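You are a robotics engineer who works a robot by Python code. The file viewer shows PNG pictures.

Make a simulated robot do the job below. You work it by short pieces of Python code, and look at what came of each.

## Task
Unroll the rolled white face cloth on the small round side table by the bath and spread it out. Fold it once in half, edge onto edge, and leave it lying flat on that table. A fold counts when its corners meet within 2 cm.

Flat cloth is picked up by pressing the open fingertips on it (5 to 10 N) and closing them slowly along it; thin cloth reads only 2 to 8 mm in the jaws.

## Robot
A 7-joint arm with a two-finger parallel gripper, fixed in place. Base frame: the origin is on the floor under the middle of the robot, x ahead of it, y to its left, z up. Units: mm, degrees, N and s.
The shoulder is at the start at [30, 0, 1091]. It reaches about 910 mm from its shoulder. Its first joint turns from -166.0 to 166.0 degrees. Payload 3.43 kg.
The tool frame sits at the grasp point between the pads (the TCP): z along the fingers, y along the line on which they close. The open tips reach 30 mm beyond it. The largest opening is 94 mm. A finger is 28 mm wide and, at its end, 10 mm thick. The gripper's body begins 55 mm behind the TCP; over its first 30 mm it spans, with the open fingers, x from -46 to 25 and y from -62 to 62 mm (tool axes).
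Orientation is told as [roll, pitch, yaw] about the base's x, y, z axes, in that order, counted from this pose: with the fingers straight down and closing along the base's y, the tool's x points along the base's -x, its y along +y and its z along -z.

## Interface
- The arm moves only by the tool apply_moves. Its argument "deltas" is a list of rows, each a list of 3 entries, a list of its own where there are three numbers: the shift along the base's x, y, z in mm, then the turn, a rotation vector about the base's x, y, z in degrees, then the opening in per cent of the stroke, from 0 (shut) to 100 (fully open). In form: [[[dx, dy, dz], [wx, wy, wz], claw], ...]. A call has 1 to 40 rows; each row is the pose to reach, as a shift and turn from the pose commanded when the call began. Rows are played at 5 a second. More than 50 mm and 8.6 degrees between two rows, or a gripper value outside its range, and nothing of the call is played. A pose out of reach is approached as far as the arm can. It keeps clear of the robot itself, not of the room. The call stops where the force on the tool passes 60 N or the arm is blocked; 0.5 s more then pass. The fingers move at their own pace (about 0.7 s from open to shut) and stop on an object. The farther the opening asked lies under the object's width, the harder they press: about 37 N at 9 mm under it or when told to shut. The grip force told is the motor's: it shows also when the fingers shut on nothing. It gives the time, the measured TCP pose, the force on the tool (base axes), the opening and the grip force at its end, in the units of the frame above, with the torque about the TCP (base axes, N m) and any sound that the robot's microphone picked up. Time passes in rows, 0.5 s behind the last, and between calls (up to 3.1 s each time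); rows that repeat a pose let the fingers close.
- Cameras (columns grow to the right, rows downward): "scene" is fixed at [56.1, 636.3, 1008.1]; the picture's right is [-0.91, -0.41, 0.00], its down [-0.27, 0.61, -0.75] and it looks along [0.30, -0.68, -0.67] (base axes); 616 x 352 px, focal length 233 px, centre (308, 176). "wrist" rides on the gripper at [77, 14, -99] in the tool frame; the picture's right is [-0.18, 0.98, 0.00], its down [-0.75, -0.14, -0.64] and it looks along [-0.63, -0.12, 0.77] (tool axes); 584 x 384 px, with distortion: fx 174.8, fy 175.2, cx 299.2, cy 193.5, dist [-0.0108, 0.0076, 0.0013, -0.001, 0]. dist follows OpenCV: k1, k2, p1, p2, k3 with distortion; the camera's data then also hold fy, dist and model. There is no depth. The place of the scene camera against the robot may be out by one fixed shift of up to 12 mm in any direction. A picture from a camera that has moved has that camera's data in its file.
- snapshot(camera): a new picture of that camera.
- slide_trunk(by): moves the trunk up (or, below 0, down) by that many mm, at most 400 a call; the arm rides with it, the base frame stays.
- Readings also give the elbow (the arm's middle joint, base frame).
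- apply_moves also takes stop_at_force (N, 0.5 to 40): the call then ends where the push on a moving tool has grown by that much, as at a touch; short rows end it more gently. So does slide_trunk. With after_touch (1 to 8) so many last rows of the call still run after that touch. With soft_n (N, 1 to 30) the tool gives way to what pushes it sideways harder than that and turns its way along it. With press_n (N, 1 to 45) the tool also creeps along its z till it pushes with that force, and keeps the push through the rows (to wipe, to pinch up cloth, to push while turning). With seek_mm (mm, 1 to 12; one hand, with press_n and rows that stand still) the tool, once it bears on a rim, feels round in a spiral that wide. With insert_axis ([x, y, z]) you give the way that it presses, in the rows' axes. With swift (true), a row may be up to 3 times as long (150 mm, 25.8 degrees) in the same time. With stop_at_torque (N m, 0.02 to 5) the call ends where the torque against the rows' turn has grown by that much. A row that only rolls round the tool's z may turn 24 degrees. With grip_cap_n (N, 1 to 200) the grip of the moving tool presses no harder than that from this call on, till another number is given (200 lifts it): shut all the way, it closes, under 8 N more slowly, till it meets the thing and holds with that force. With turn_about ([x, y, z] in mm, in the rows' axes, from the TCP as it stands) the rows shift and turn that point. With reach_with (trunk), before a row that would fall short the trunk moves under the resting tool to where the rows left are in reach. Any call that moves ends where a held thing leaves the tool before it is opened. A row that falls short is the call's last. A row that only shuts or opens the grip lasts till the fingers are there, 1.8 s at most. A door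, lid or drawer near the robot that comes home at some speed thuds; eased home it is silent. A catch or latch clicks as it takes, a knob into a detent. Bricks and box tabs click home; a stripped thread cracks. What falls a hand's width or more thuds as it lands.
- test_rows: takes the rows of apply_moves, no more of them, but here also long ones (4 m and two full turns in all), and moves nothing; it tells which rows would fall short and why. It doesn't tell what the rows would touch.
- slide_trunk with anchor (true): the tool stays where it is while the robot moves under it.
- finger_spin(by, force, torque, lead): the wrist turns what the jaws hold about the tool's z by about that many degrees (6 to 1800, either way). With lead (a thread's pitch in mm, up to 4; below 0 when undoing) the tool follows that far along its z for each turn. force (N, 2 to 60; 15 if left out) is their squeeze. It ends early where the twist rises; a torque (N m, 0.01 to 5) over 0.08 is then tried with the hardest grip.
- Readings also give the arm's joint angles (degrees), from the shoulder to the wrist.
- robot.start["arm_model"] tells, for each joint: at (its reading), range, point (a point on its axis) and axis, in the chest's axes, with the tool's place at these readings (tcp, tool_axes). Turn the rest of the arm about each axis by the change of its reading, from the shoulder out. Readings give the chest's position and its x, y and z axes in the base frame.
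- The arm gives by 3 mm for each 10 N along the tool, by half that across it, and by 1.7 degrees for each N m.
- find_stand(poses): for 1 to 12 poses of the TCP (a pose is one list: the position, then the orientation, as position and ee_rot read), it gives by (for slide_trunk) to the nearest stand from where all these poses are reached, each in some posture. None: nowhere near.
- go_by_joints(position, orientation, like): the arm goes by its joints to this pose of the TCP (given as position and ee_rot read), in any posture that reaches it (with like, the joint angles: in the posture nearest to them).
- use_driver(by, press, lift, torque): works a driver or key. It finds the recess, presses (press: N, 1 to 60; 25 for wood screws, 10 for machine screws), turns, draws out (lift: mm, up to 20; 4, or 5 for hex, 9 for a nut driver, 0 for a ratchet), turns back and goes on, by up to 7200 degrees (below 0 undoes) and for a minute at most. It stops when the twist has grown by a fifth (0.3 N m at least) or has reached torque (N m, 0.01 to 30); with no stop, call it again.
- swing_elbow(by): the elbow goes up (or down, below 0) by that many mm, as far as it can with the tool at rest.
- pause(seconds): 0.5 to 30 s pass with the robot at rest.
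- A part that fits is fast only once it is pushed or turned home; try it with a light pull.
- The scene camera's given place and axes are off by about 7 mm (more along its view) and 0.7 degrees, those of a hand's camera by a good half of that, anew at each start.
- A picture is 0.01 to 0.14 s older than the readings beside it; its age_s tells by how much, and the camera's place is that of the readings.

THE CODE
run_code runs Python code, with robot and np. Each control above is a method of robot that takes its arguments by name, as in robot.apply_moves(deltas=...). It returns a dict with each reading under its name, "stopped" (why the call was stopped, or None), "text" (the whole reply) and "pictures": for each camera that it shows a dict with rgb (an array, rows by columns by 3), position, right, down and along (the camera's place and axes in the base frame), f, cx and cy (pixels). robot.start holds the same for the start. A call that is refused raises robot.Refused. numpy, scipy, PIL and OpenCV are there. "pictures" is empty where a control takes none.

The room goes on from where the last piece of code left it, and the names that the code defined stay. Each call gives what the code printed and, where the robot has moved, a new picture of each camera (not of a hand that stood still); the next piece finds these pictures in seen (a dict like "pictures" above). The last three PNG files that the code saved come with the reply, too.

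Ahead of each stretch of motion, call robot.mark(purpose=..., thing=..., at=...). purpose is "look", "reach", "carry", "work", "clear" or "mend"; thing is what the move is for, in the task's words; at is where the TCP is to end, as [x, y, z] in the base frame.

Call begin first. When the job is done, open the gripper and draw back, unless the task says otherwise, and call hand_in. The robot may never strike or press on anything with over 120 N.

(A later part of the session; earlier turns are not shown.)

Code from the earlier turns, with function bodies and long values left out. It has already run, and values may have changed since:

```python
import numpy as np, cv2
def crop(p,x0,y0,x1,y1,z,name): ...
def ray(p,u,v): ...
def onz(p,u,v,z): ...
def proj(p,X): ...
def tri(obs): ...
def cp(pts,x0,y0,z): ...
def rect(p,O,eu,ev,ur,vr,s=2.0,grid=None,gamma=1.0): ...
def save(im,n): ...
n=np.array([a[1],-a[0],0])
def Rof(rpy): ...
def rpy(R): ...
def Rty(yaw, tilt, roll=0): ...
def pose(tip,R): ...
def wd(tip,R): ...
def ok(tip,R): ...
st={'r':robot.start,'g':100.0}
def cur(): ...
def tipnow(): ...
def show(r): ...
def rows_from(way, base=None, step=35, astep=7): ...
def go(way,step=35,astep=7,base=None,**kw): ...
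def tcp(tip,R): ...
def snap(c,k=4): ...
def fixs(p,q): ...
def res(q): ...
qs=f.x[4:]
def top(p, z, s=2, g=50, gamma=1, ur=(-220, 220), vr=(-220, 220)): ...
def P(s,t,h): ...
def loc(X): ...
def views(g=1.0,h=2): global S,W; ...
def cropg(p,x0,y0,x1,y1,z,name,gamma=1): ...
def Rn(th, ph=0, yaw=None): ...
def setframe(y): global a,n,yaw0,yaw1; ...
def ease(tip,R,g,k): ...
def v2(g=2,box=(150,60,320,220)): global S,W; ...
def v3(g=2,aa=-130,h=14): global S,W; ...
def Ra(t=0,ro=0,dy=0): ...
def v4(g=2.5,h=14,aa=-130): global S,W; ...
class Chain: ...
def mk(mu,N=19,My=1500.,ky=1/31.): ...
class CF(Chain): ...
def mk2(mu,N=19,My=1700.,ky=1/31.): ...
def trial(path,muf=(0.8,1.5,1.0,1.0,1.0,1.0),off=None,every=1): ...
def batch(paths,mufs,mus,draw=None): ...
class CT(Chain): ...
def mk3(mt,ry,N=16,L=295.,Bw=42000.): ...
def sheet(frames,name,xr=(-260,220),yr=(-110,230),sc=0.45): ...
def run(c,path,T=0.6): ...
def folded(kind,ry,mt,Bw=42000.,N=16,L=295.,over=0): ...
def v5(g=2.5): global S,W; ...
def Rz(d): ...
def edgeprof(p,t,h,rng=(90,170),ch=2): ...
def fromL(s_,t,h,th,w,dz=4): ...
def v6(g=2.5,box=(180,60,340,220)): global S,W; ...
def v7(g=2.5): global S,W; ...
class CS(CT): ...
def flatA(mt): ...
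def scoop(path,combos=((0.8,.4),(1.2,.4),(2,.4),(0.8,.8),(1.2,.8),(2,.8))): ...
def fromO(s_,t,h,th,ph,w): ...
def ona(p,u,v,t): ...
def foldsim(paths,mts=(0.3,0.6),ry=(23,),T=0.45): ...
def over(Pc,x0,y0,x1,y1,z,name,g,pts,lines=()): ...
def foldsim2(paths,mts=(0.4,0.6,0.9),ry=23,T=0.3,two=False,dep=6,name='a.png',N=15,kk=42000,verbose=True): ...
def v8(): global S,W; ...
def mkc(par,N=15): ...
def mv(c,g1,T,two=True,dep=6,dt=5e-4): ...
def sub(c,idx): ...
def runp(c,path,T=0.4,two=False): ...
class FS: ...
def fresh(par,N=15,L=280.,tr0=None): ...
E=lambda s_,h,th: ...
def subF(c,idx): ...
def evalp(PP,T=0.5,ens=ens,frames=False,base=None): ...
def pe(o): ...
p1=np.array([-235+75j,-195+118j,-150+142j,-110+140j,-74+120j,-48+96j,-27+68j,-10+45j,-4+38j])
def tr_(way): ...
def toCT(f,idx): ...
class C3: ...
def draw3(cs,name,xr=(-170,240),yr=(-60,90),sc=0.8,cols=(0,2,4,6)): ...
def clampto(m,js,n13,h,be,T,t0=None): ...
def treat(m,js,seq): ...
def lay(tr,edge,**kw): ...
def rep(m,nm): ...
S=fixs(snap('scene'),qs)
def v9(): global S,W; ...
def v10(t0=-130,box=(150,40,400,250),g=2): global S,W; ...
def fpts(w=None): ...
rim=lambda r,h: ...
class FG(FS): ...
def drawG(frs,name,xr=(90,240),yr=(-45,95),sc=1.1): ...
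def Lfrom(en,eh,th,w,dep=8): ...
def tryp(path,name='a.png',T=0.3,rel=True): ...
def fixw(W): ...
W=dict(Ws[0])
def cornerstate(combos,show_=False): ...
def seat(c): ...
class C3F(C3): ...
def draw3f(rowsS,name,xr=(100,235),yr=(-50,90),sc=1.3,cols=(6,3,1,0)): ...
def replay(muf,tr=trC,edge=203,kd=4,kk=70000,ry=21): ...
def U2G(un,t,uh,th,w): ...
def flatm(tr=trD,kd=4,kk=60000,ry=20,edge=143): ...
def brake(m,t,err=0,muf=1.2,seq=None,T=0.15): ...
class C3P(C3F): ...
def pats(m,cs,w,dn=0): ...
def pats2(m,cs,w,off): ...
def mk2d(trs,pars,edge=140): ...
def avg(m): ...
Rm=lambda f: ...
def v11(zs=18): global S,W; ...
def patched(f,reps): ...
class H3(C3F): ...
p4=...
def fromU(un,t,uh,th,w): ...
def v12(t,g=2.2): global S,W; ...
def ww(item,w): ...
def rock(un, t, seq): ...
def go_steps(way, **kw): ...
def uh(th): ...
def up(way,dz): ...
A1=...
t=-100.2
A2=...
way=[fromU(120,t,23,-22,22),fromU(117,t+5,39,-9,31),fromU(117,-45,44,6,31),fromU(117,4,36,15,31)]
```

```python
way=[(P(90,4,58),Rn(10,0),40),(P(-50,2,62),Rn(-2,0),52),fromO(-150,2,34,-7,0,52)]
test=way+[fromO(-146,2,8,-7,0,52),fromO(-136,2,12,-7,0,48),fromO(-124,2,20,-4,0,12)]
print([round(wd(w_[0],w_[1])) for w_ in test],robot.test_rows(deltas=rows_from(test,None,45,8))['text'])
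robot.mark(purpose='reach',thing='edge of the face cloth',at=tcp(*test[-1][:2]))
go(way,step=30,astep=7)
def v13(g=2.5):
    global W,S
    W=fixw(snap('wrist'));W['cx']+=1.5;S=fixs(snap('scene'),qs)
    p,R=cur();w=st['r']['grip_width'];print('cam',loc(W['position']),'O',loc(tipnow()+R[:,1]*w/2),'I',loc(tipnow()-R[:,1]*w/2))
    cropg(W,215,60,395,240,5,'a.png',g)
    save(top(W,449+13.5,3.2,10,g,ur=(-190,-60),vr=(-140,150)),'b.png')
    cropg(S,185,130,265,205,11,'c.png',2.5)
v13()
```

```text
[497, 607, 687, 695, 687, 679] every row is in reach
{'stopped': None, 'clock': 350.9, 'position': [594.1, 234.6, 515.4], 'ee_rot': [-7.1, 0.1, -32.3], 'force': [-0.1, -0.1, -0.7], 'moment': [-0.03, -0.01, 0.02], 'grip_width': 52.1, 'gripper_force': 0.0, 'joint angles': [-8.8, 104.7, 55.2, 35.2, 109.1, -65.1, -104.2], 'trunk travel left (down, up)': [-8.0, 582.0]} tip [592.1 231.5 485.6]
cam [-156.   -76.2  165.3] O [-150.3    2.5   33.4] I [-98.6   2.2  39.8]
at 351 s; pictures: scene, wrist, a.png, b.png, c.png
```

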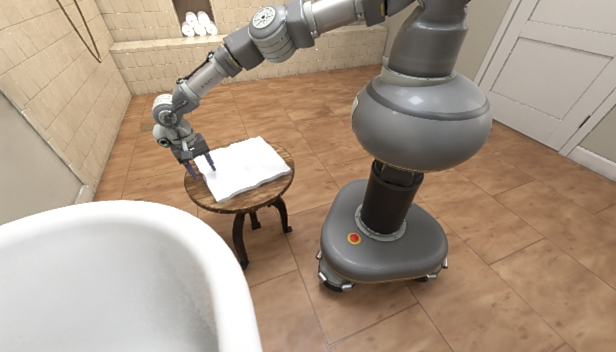

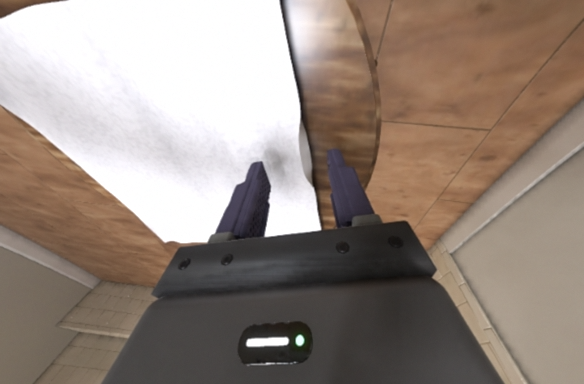

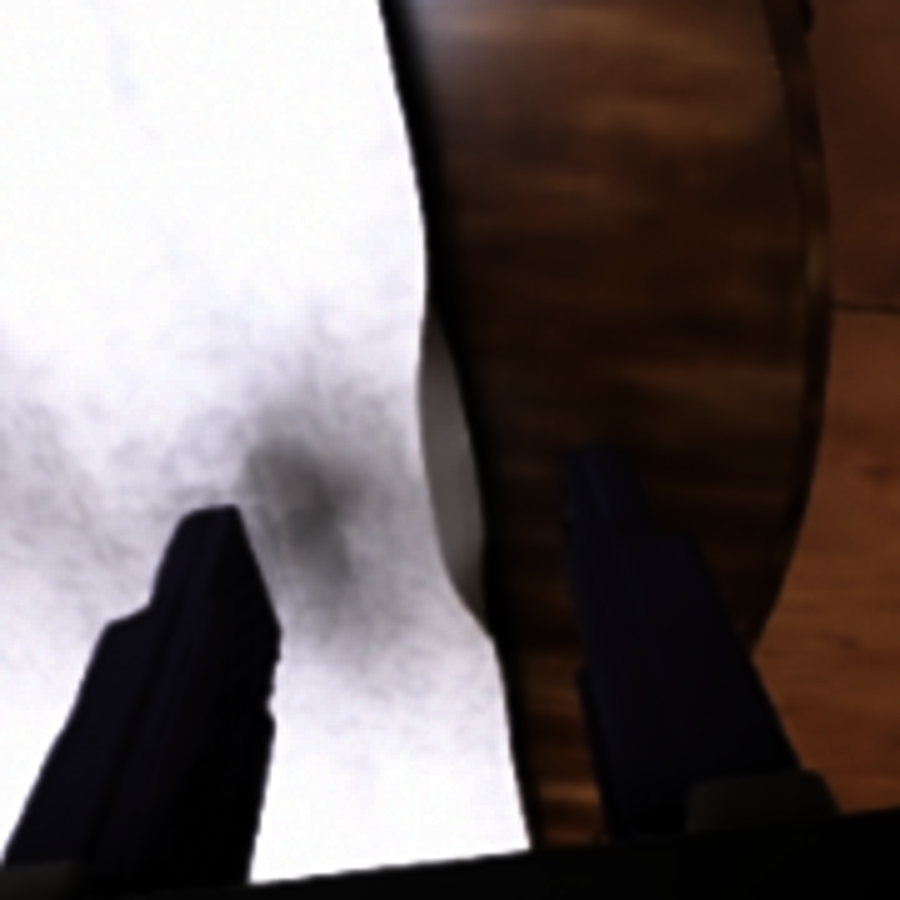

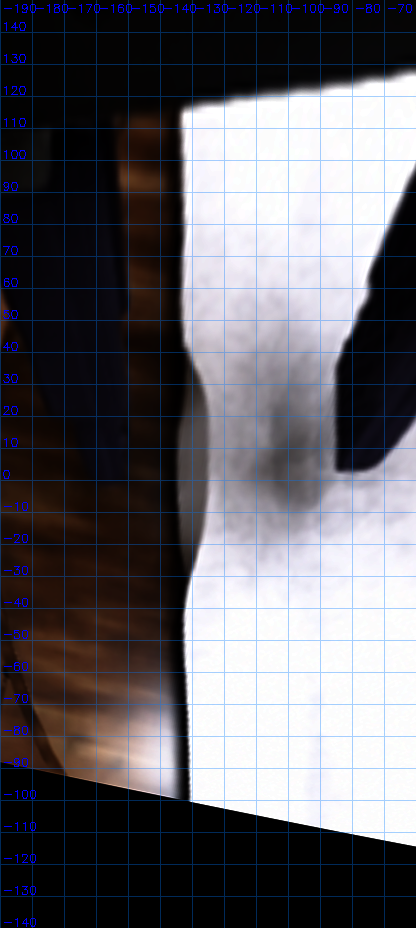

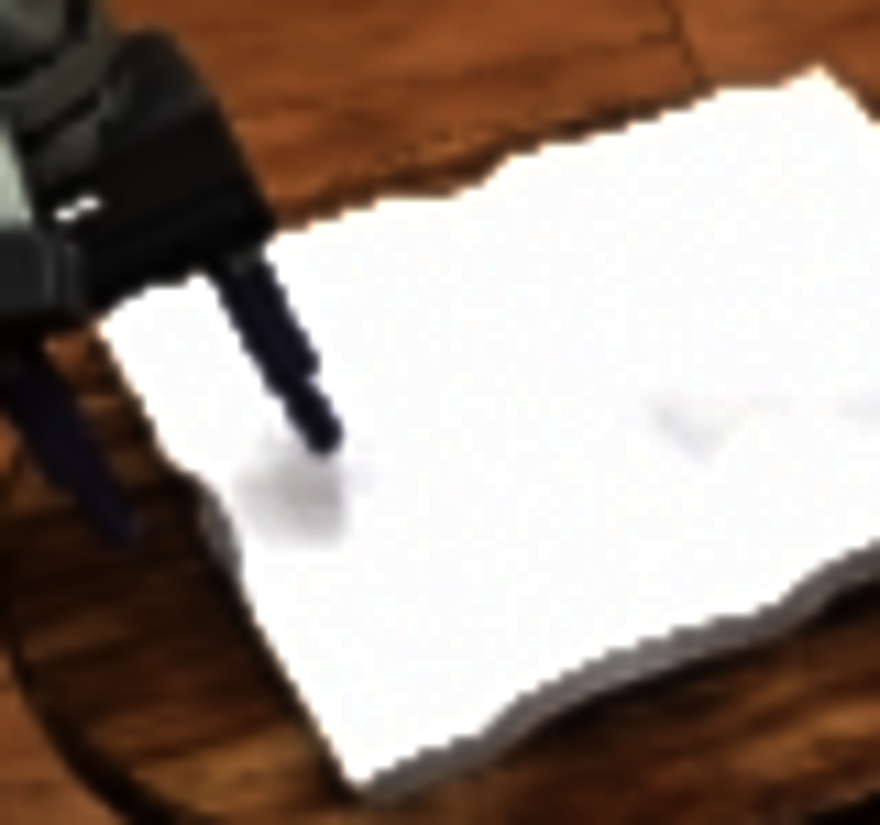

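```python
t=2.5
way=[fromO(-151,t,20,-9,0,45),fromO(-150,t,7,-10,0,45),fromO(-145.5,t,7,-10,0,45),fromO(-141,t,10.5,-10,0,42),fromO(-136.5,t,14.5,-9,0,36),fromO(-132,t,17.5,-7,0,30)]
print([round(wd(w_[0],w_[1])) for w_ in way],robot.test_rows(deltas=rows_from(way,None,45,8))['text'])
```

```text
[703, 711, 707, 704, 698, 689] would fall short: row 2, 3 (row 2: the arm is stretched; short by 12.0 mm and 1.0 degrees; another posture of the arm reaches the last pose; with reach_with the robot looks for a place from which the rows are in reach)
at 351 s; pictures: scene, wrist
```

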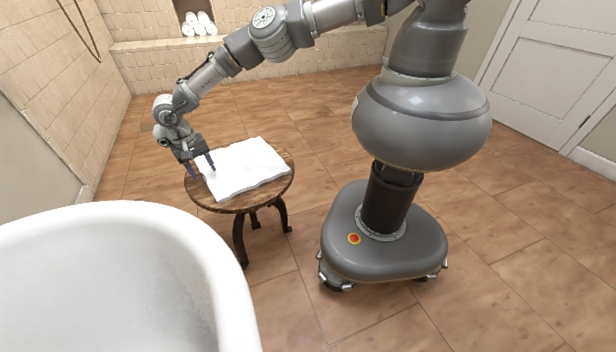

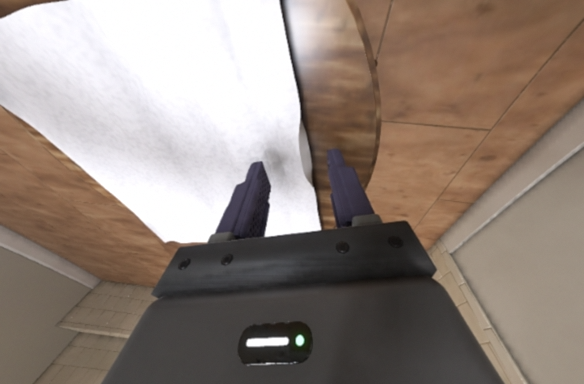

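```python
way=[fromO(-153,t,26,-8,0,88),fromO(-152,t,15,-8,0,90),fromO(-151,t,6.5,-8,0,90),fromO(-145.5,t,6.5,-8,0,90),fromO(-141,t,10,-8,0,90),fromO(-136.5,t,14.5,-8,0,86),fromO(-132,t,18,-7,0,76)]
print([round(wd(w_[0],w_[1])) for w_ in way]);tx=robot.test_rows(deltas=rows_from(way,None,45,8))['text'];print(tx)
if tx.startswith('every'):
    go(way,step=5,astep=6);v13()
```

```text
[681, 684, 687, 683, 678, 675, 671]
every row is in reach
{'stopped': None, 'clock': 354.5, 'position': [575.3, 209.2, 501.5], 'ee_rot': [-6.7, -0.1, -31.6], 'force': [1.4, -0.5, -0.2], 'moment': [0.01, -0.01, 0.0], 'grip_width': 77.5, 'gripper_force': 0.0, 'joint angles': [-2.4, 102.6, 52.2, 47.9, 105.9, -60.5, -98.7], 'trunk travel left (down, up)': [-8.0, 582.0]} tip [573.5 206.2 471.7]
cam [-123.1  -78.6  149.9] O [-131.6   -0.2   18.2] I [-54.7   0.3  27.2]
at 354 s; pictures: scene, wrist, a.png, b.png, c.png
```

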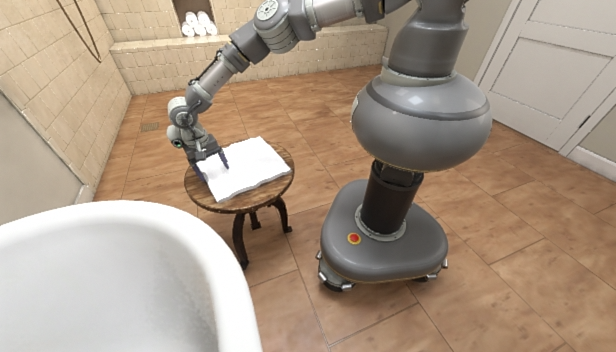

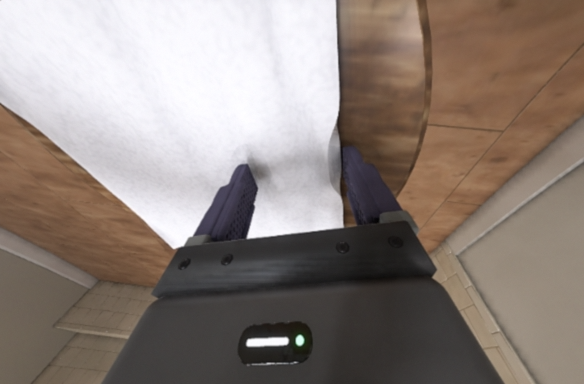

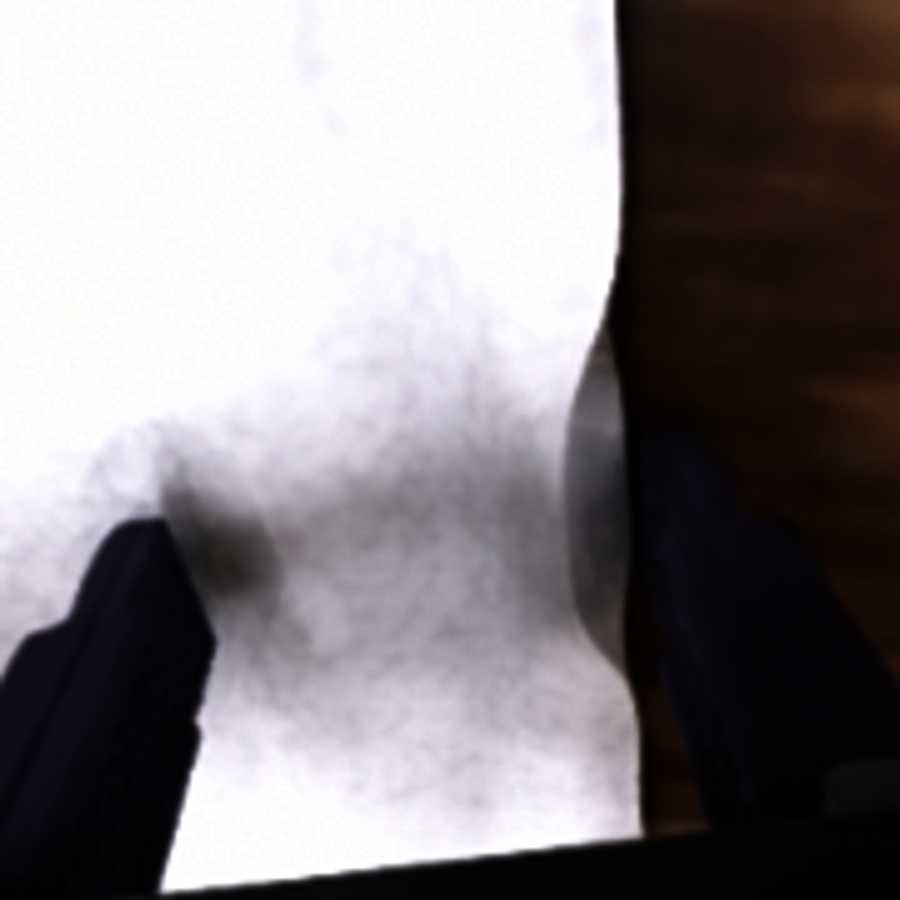

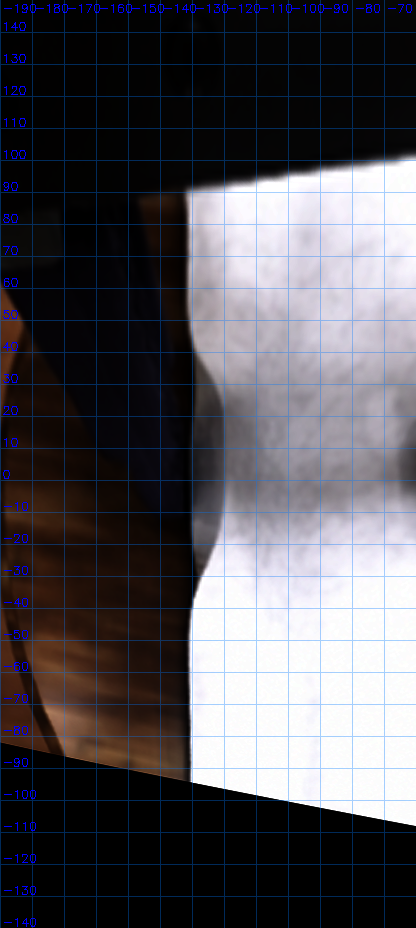

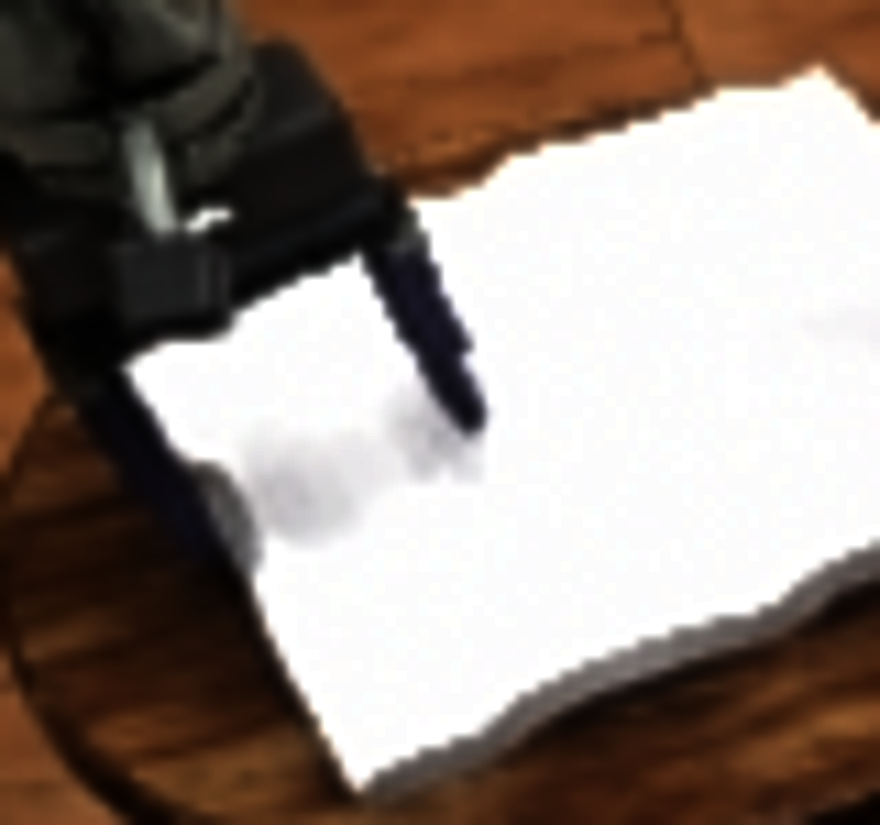

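```python
way=[fromO(-138,t,16,-8,0,76),fromO(-138,t,6.5,-8,0,76),fromO(-134.5,t,6.5,-8,0,76),fromO(-130.5,t,9.5,-8,0,76),fromO(-126,t,13.5,-8,0,72),fromO(-122,t,16.5,-7,0,62)]
go(way,step=5,astep=6);v13()
save(top(W,449+20,6,10,2.5,ur=(-160,-60),vr=(-60,70)),'b.png')
```

```text
{'stopped': None, 'clock': 356.8, 'position': [577.5, 207.2, 499.5], 'ee_rot': [-7.0, 0.0, -32.3], 'force': [0.1, 0.1, -0.2], 'moment': [-0.02, 0.02, -0.01], 'grip_width': 62.2, 'gripper_force': 0.0, 'joint angles': [-2.7, 103.3, 52.4, 46.2, 106.1, -60.9, -99.2], 'trunk travel left (down, up)': [-8.0, 582.0]} tip [575.5 204.1 469.7]
cam [-124.   -75.   147.9] O [-123.3    3.    16.9] I [-61.6   2.7  24.5]
at 357 s; pictures: scene, wrist, a.png, c.png, b.png
```

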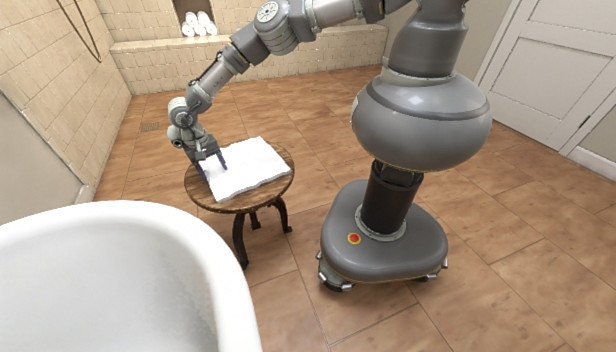

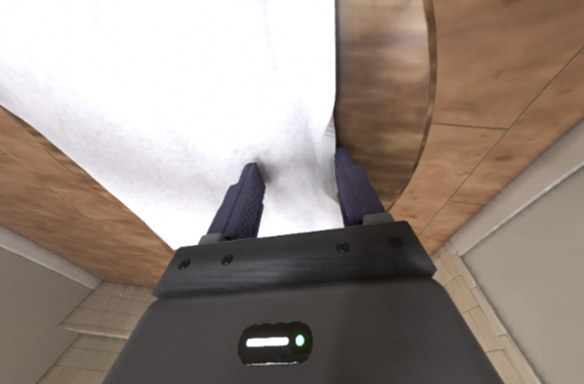

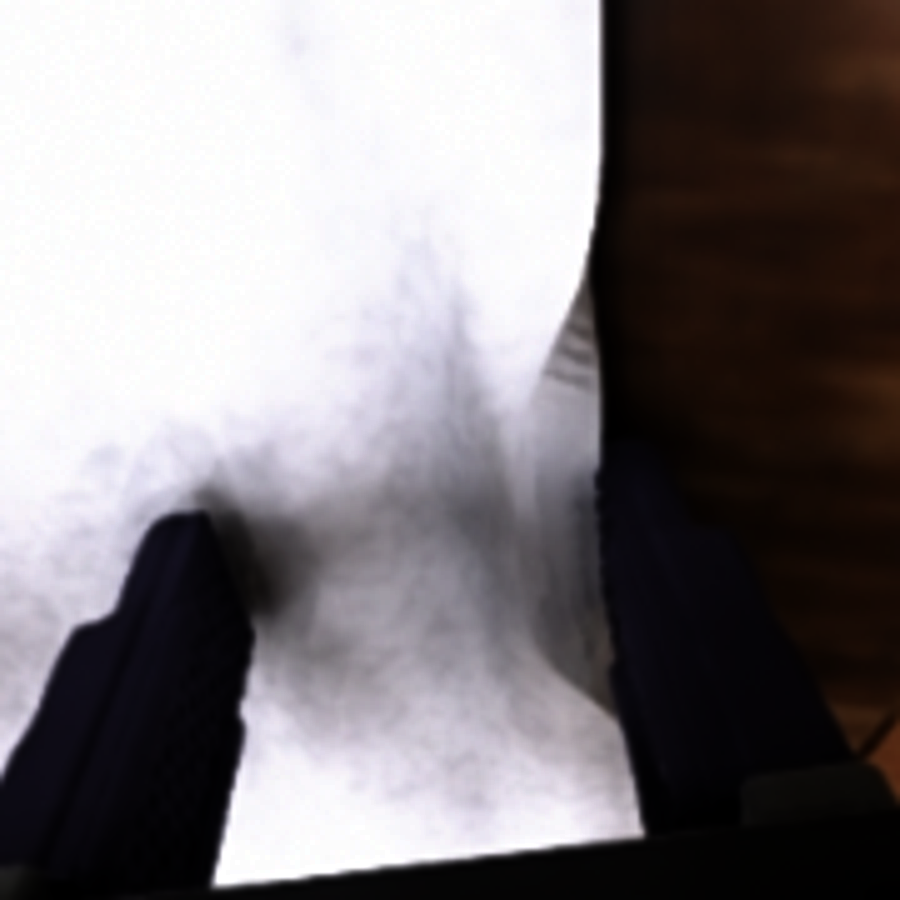

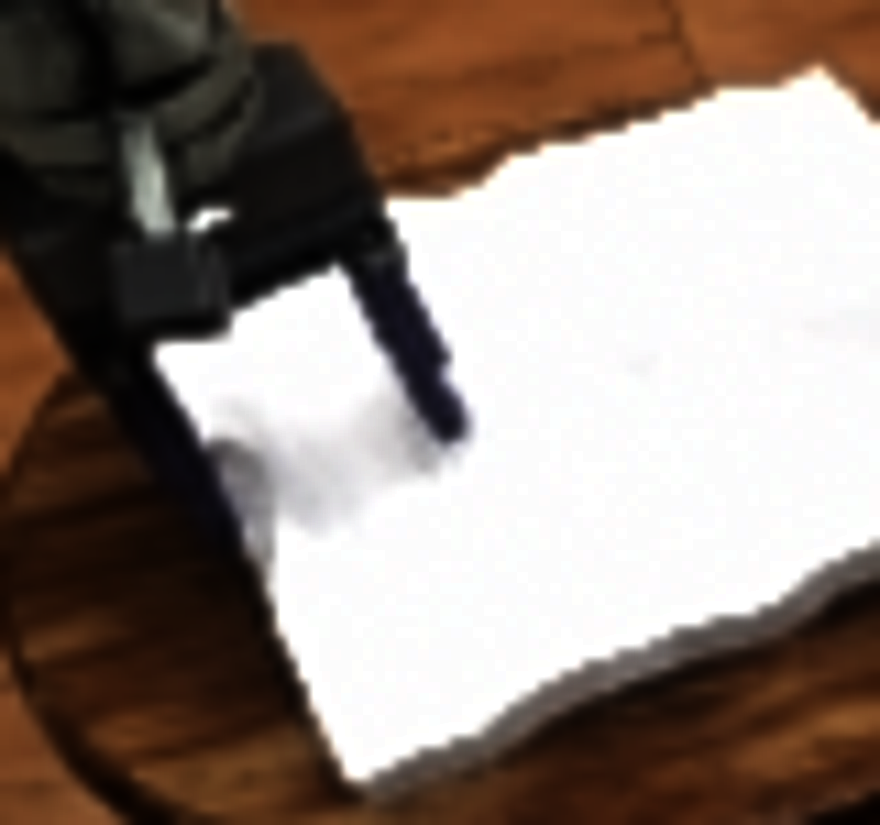

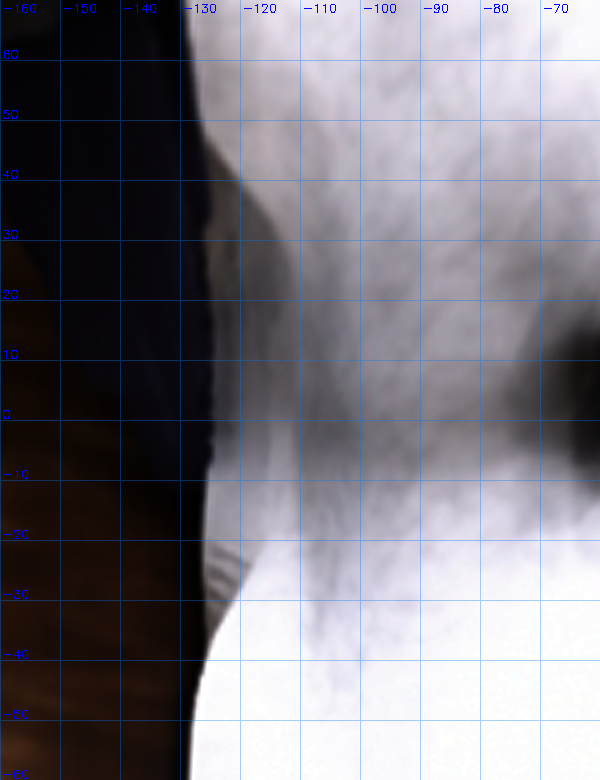

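```python
R=Rn(-4,0)
way=[(P(-94,t,21),Rn(-6,0),52),(P(-98,t,20),Rn(-5,0),38),(P(-104,t,19),R,24),(P(-110,t,18),R,10),(P(-114,t,17.5),R,0),(P(-116,t,17.5),R,0,4)]
go(way,step=10,grip_cap_n=20)
v13()
p,R=cur();tp=tipnow()
pts=[(tp-d*R[:,2]+R[:,0]*x_+R[:,1]*y_,c) for d,c in[(0,(255,0,0)),(10,(0,200,0)),(20,(0,0,255)),(30,(255,160,0))] for x_ in(-14,14) for y_ in (-5,5)]
over(W,240,100,360,240,6,'b.png',1.2,pts)
save(rect(S,P(0,-125,0),n,[0,0,1],(-160,200),(-20,70),3.4,20,2),'c.png')
```

```text
{'stopped': None, 'clock': 359.2, 'position': [590.2, 224.8, 496.3], 'ee_rot': [-4.1, 0.1, -32.0], 'force': [-0.1, 0.1, 0.2], 'moment': [0.04, -0.03, -0.01], 'grip_width': 10.3, 'gripper_force': 19.5, 'joint angles': [-5.3, 105.3, 54.6, 40.2, 107.1, -59.9, -102.6], 'trunk travel left (down, up)': [-8.0, 582.0]} tip [589.  223.  466.4]
cam [-140.5  -73.2  146.8] O [-120.8    4.3   17. ] I [-110.5    4.3   17.7]
at 359 s; pictures: scene, wrist, a.png, b.png, c.png
```

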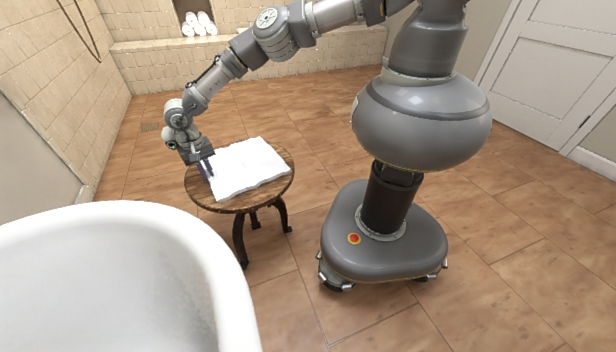

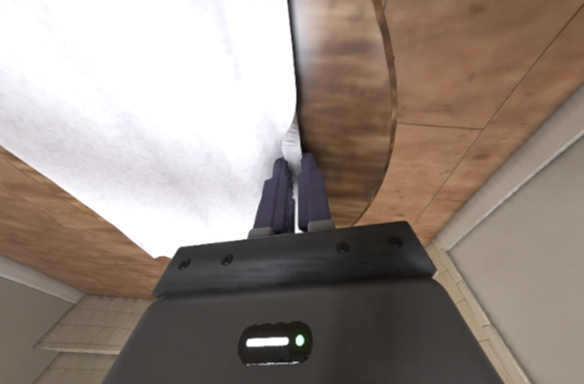

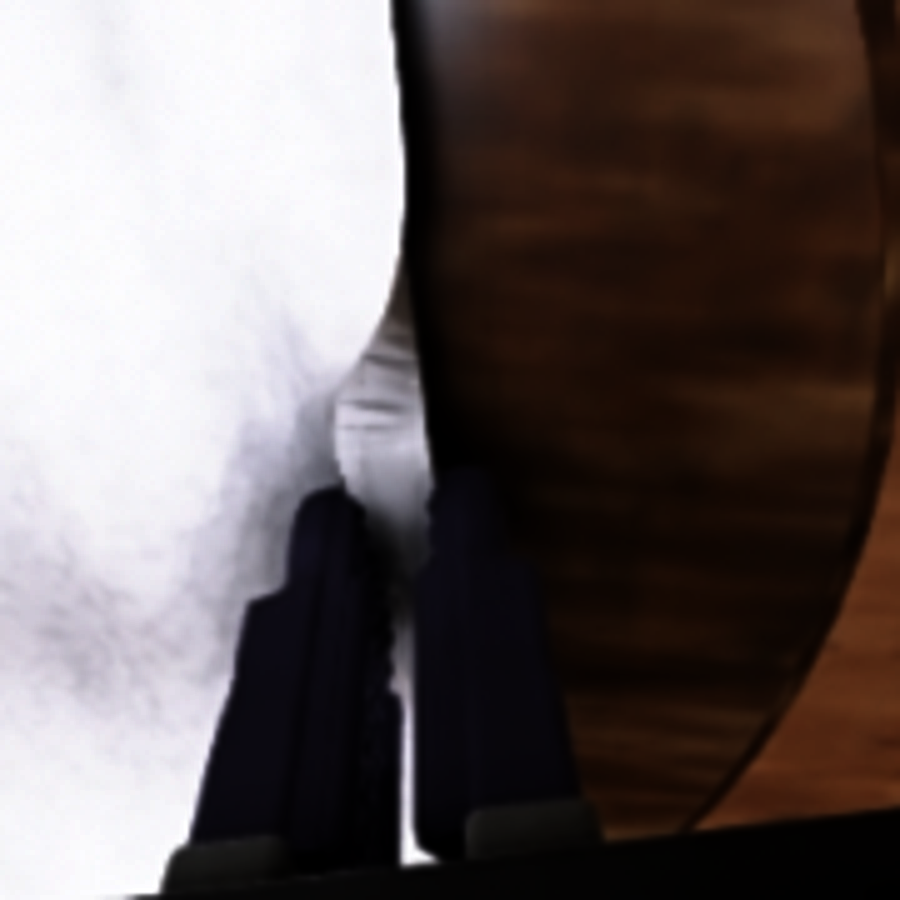

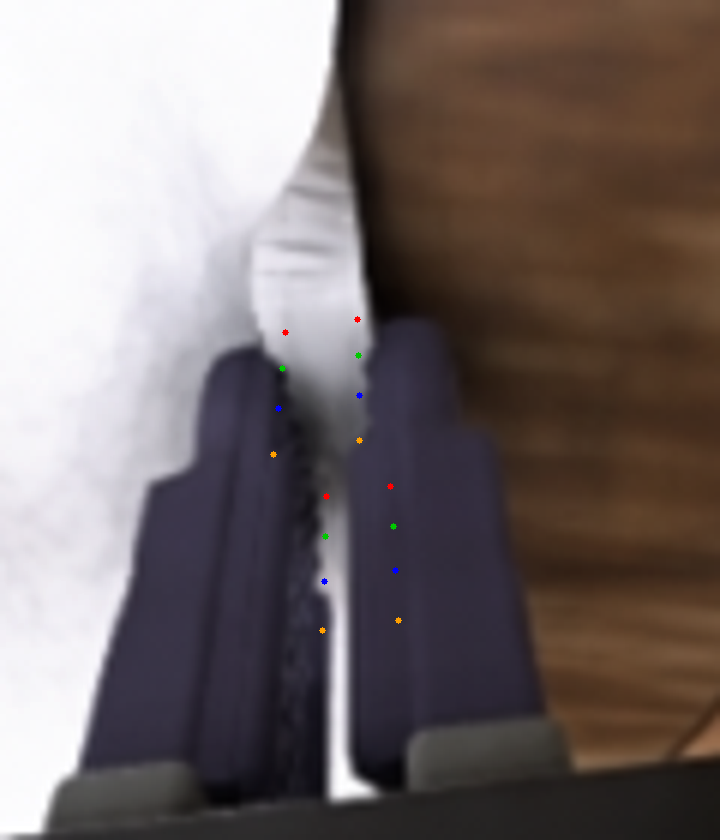

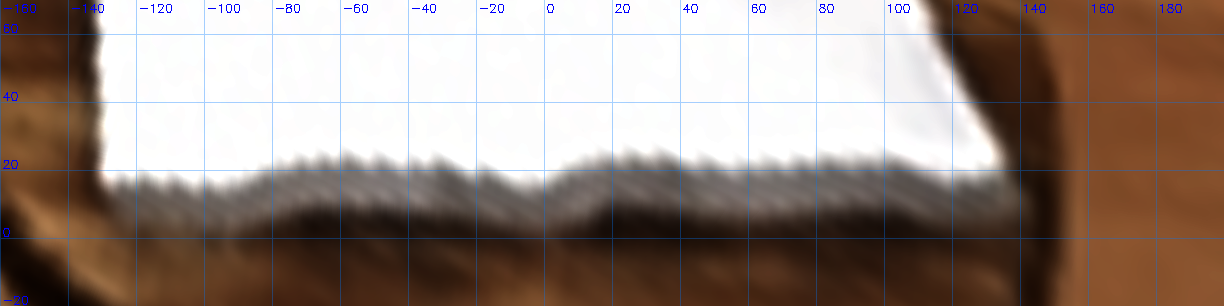

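```python
FS.step=patched(FS.step,[('13.5-dn','s.tk-dn')]) if not hasattr(FS,'tk') else FS.step
FS.tk=12.
def mk2dN(N,trdeg,pars,L=278.,edge=141.5):
    l=L/(N-1);par=np.array(pars,float);B=len(par);tr=np.tile(np.radians(trdeg),(B,1))
    c=FS(np.tile(np.stack([np.arange(N)*l+edge-L+3,np.full(N,7.)],1),(B,1,1)),tr,par[:,0],par[:,1],par[:,2],l)
    for k in range(700): c.tr=tr*min(1,k/500);c.step(5e-4)
    return c
_to=FS.to;FS.to.__defaults__=(5e-4,);FS.rest.__defaults__=(5e-4,)
parsN=[(0.6,18,55000),(0.9,18,55000),(0.6,15,45000),(0.9,21,70000)]
b21=mk2dN(21,[5,10,15,-25,-22,-20,-18,-10,32,5,-28,-24,-20,-20,-22,-28,-30,-15,-5],parsN)
b15=mk2dN(15,[5,22,-32,-25,-22,30,5,-35,-28,-30,-38,-35,-10],parsN)
b16=mk2dN(16,[5,22,-30,-25,-22,-15,32,-15,-30,-26,-28,-36,-32,-10],parsN)
sheet([b.x[[1,3]] for b in(b21,b15,b16)],'b.png',(-150,160),(-5,40),2)
p5=np.array([-235+80j,-200+125j,-160+155j,-115+158j,-72+140j,-40+108j,-17+72j,-3+42j,0+30j])
p6=np.array([-235+80j,-200+130j,-165+165j,-115+170j,-68+148j,-35+112j,-12+74j,0+44j,3+30j])
p1b=p1.copy();p1b[-2:]=[-8+42j,-2+30j]
for b in(b21,b15,b16):
    o,fr,cc=evalp([p1b,p4,p5,p6],ens=[0,1,2,3],base=b,frames=True,T=0.4);print(b.N);pe({k:o[k] for k in('mis','dz','hmax','slide','amax')})
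    if b.N==21: sheet([f[[1,5,9,13]] for f in fr[2:]],'a.png',(-60,170),(-10,180),0.7)
```

```text
21
0 mis [-11, -11, -12, -11] dz [12, 12, 12, 12] hmax [24, 24, 23, 24] slide [2, 0, 0, 0] amax [3, 3, 2, 4]
1 mis [-10, -11, -13, -10] dz [12, 12, 12, 12] hmax [24, 24, 24, 24] slide [4, 0, 0, 1] amax [3, 3, 2, 4]
2 mis [-10, -11, -12, -8] dz [12, 12, 12, 12] hmax [24, 24, 24, 24] slide [3, 0, 0, 0] amax [3, 3, 2, 3]
3 mis [3, 3, 1, 3] dz [11, 11, 12, 12] hmax [32, 32, 32, 31] slide [0, 0, 0, 0] amax [3, 3, 2, 3]
15
0 mis [-11, -11, -12, -11] dz [12, 12, 12, 12] hmax [24, 25, 25, 25] slide [3, 0, 0, 1] amax [2, 2, 2, 2]
1 mis [-12, -13, -15, -11] dz [12, 12, 12, 12] hmax [24, 25, 26, 25] slide [4, 0, 0, 1] amax [2, 2, 2, 3]
2 mis [-12, -13, -15, -11] dz [12, 12, 12, 12] hmax [24, 25, 26, 25] slide [3, 0, 0, 0] amax [2, 2, 2, 3]
3 mis [-4, -4, -4, -4] dz [12, 12, 12, 12] hmax [33, 32, 35, 32] slide [0, 0, 0, 0] amax [2, 2, 2, 3]
16
0 mis [-7, -7, -5, -8] dz [12, 12, 12, 12] hmax [25, 25, 26, 25] slide [0, 0, 0, 0] amax [2, 2, 1, 2]
1 mis [0, 1, -2, 0] dz [12, 12, 12, 12] hmax [26, 26, 27, 26] slide [0, 0, 0, 0] amax [2, 2, 1, 2]
2 mis [1, 1, -1, 1] dz [12, 12, 12, 12] hmax [26, 26, 26, 26] slide [0, 0, 0, 0] amax [2, 2, 1, 2]
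3 mis [4, 4, 3, 5] dz [11, 11, 12, 11] hmax [24, 24, 25, 25] slide [0, 0, 0, 0] amax [2, 2, 1, 2]
at 359 s; pictures: b.png, a.png
```

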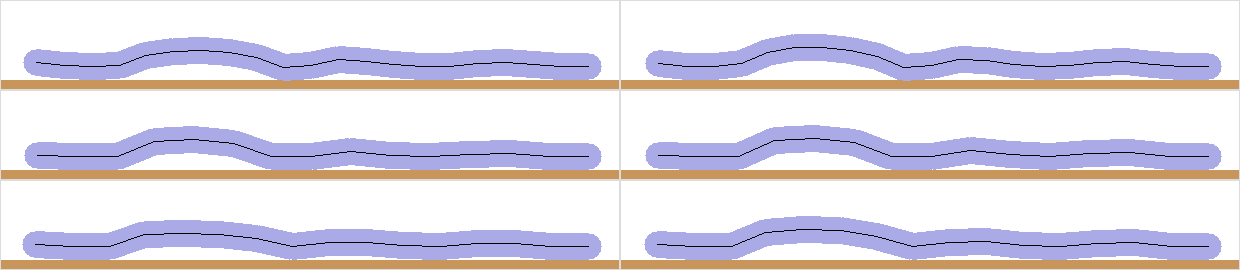

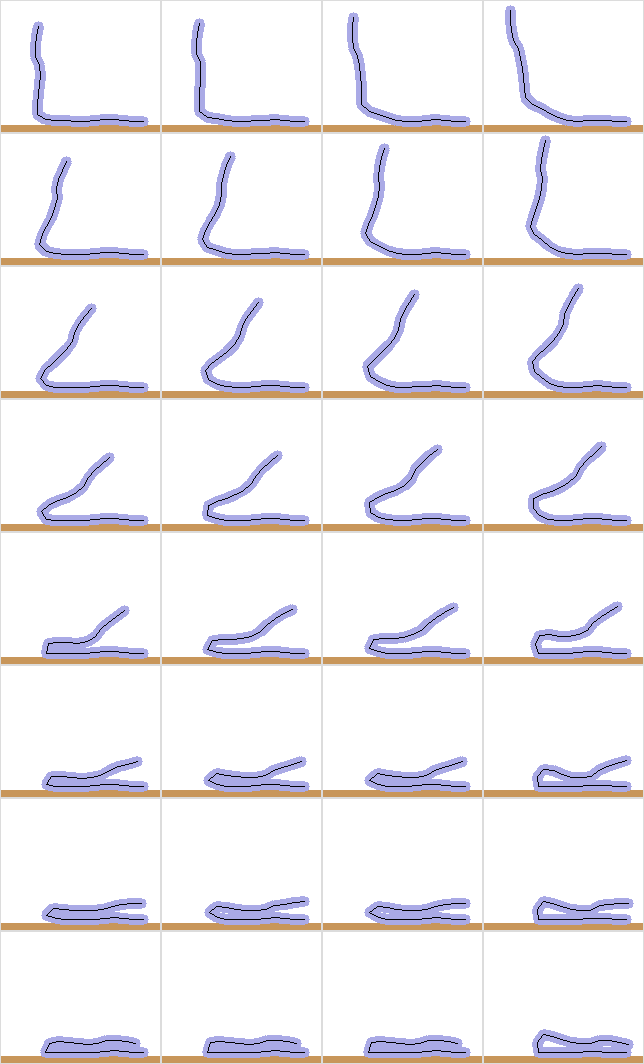

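```python
print(loc(tipnow()))
v8()
```

```text
[-115.6    4.3   17.4]
cam [-140.5  -73.2  146.8] tip [-115.6    4.3   17.4]
at 359 s; pictures: a.png, b.png, c.png
```

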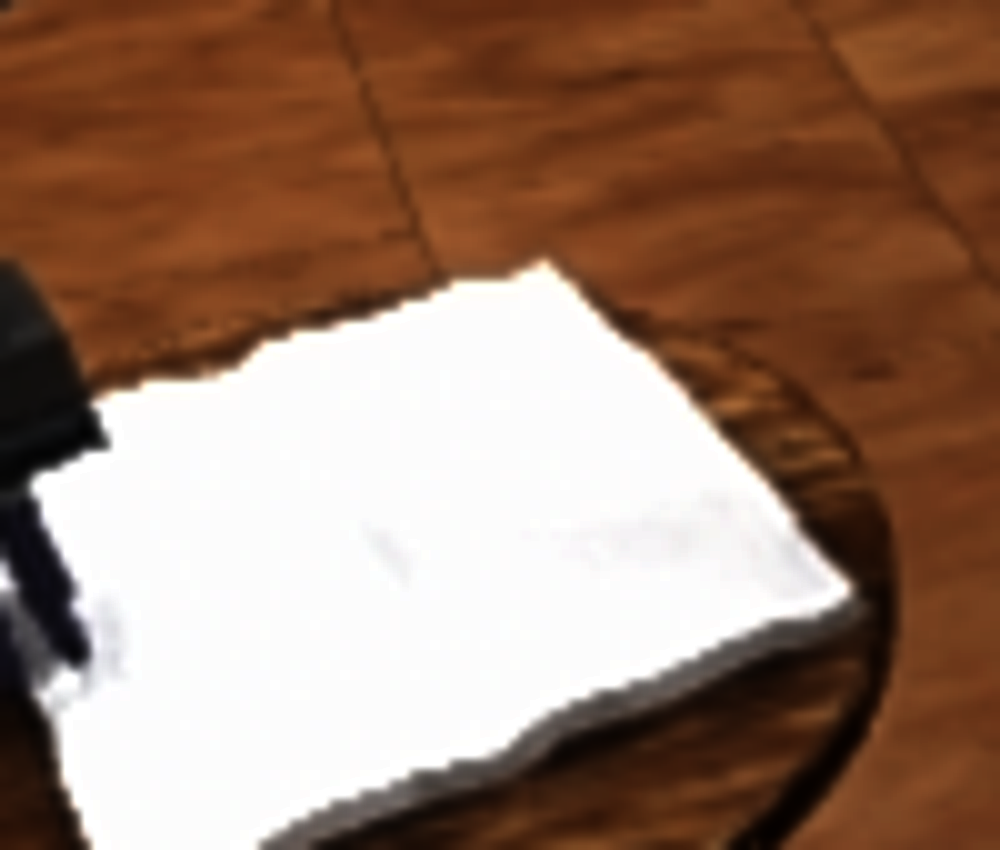

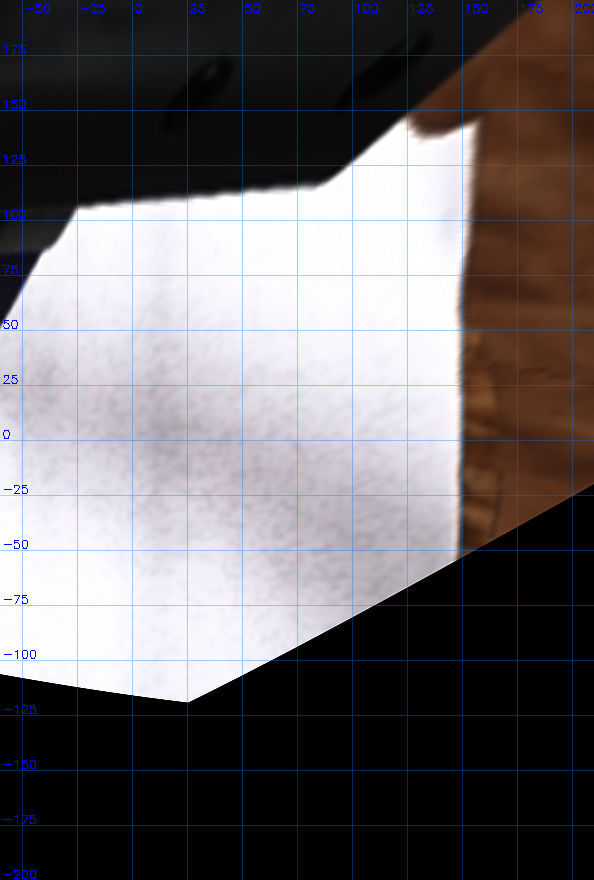

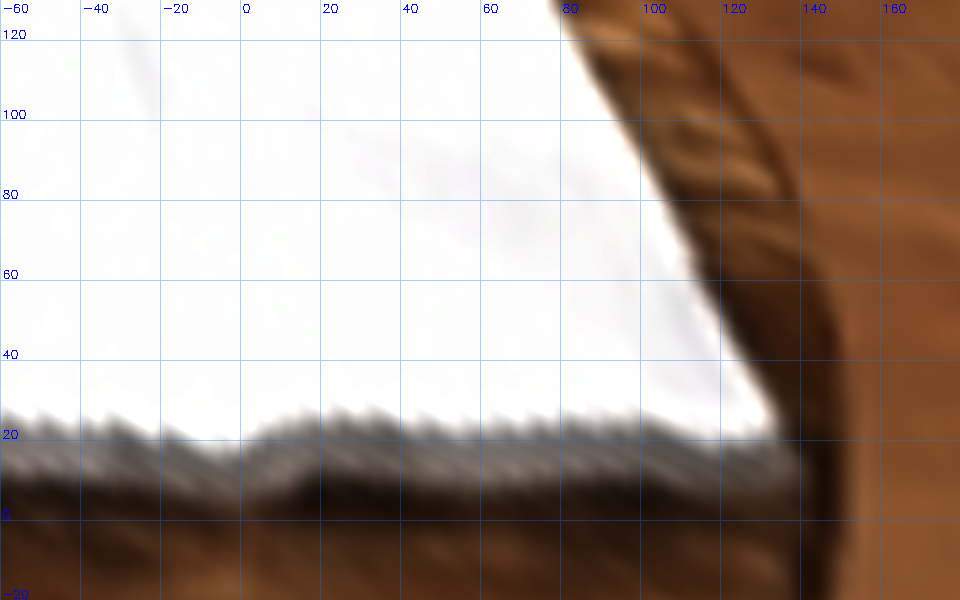

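```python
print(st['g'])
ne=141.5
def ft(x,y,th,t,g=0):
    R=Rn(th,0)
    return (P(ne+x-6*np.sin(np.radians(th)),t,y-6*np.cos(np.radians(th))),R,g)
pp=[(-235,80,2,4.5),(-200,130,10,5),(-165,165,18,5.5),(-115,170,28,6.5),(-68,148,39,7.5),(-35,112,49,8.5),(-12,74,57,9.2),(0,44,62,9.5),(3,36,64,9.5)]
way=[ft(*p) for p in pp]
for w in way: print(loc(w[0]),round(wd(w[0],w[1])))
print(robot.test_rows(deltas=rows_from(way,None,20,5))['text'])
```

```text
0
[-93.7   4.5  74. ] 623
[-59.5   5.  124.1] 559
[-25.4   5.5 159.3] 507
[ 23.7   6.5 164.7] 461
[ 69.7   7.5 143.3] 446
[102.    8.5 108.1] 465
[124.5   9.2  70.7] 500
[136.2   9.5  41.2] 533
[139.1   9.5  33.4] 543
every row is in reach
at 359 s; pictures: scene, wrist
```

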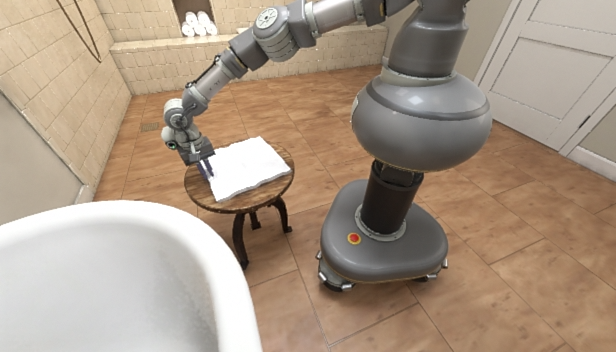

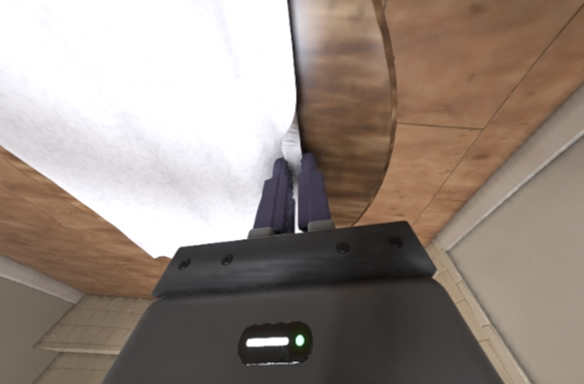

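```python
robot.mark(purpose='work',thing='white face cloth (fold in half)',at=tcp(way[-1][0],way[-1][1]))
go(way[:4],step=14,astep=4)
v8()
save(rect(S,P(0,-125,0),n,[0,0,1],(-160,200),(-20,200),3,20,2),'c.png')
cropg(S,180,90,310,210,8,'a.png',2.5)
```

```text
{'stopped': None, 'clock': 363.5, 'position': [507.8, 91.1, 639.6], 'ee_rot': [27.7, -0.2, -32.3], 'force': [-0.4, 0.5, -0.7], 'moment': [-0.16, 0.11, 0.0], 'grip_width': 10.3, 'gripper_force': 19.8, 'joint angles': [39.8, 79.3, 50.5, 110.3, 74.1, -22.4, -69.5], 'trunk travel left (down, up)': [-8.0, 582.0]} tip [515.3 102.8 613. ]
cam [ 71.3 -72.2 285.3] tip [ 25.3   5.5 164. ]
at 365 s; pictures: scene, wrist, b.png, c.png, a.png
```

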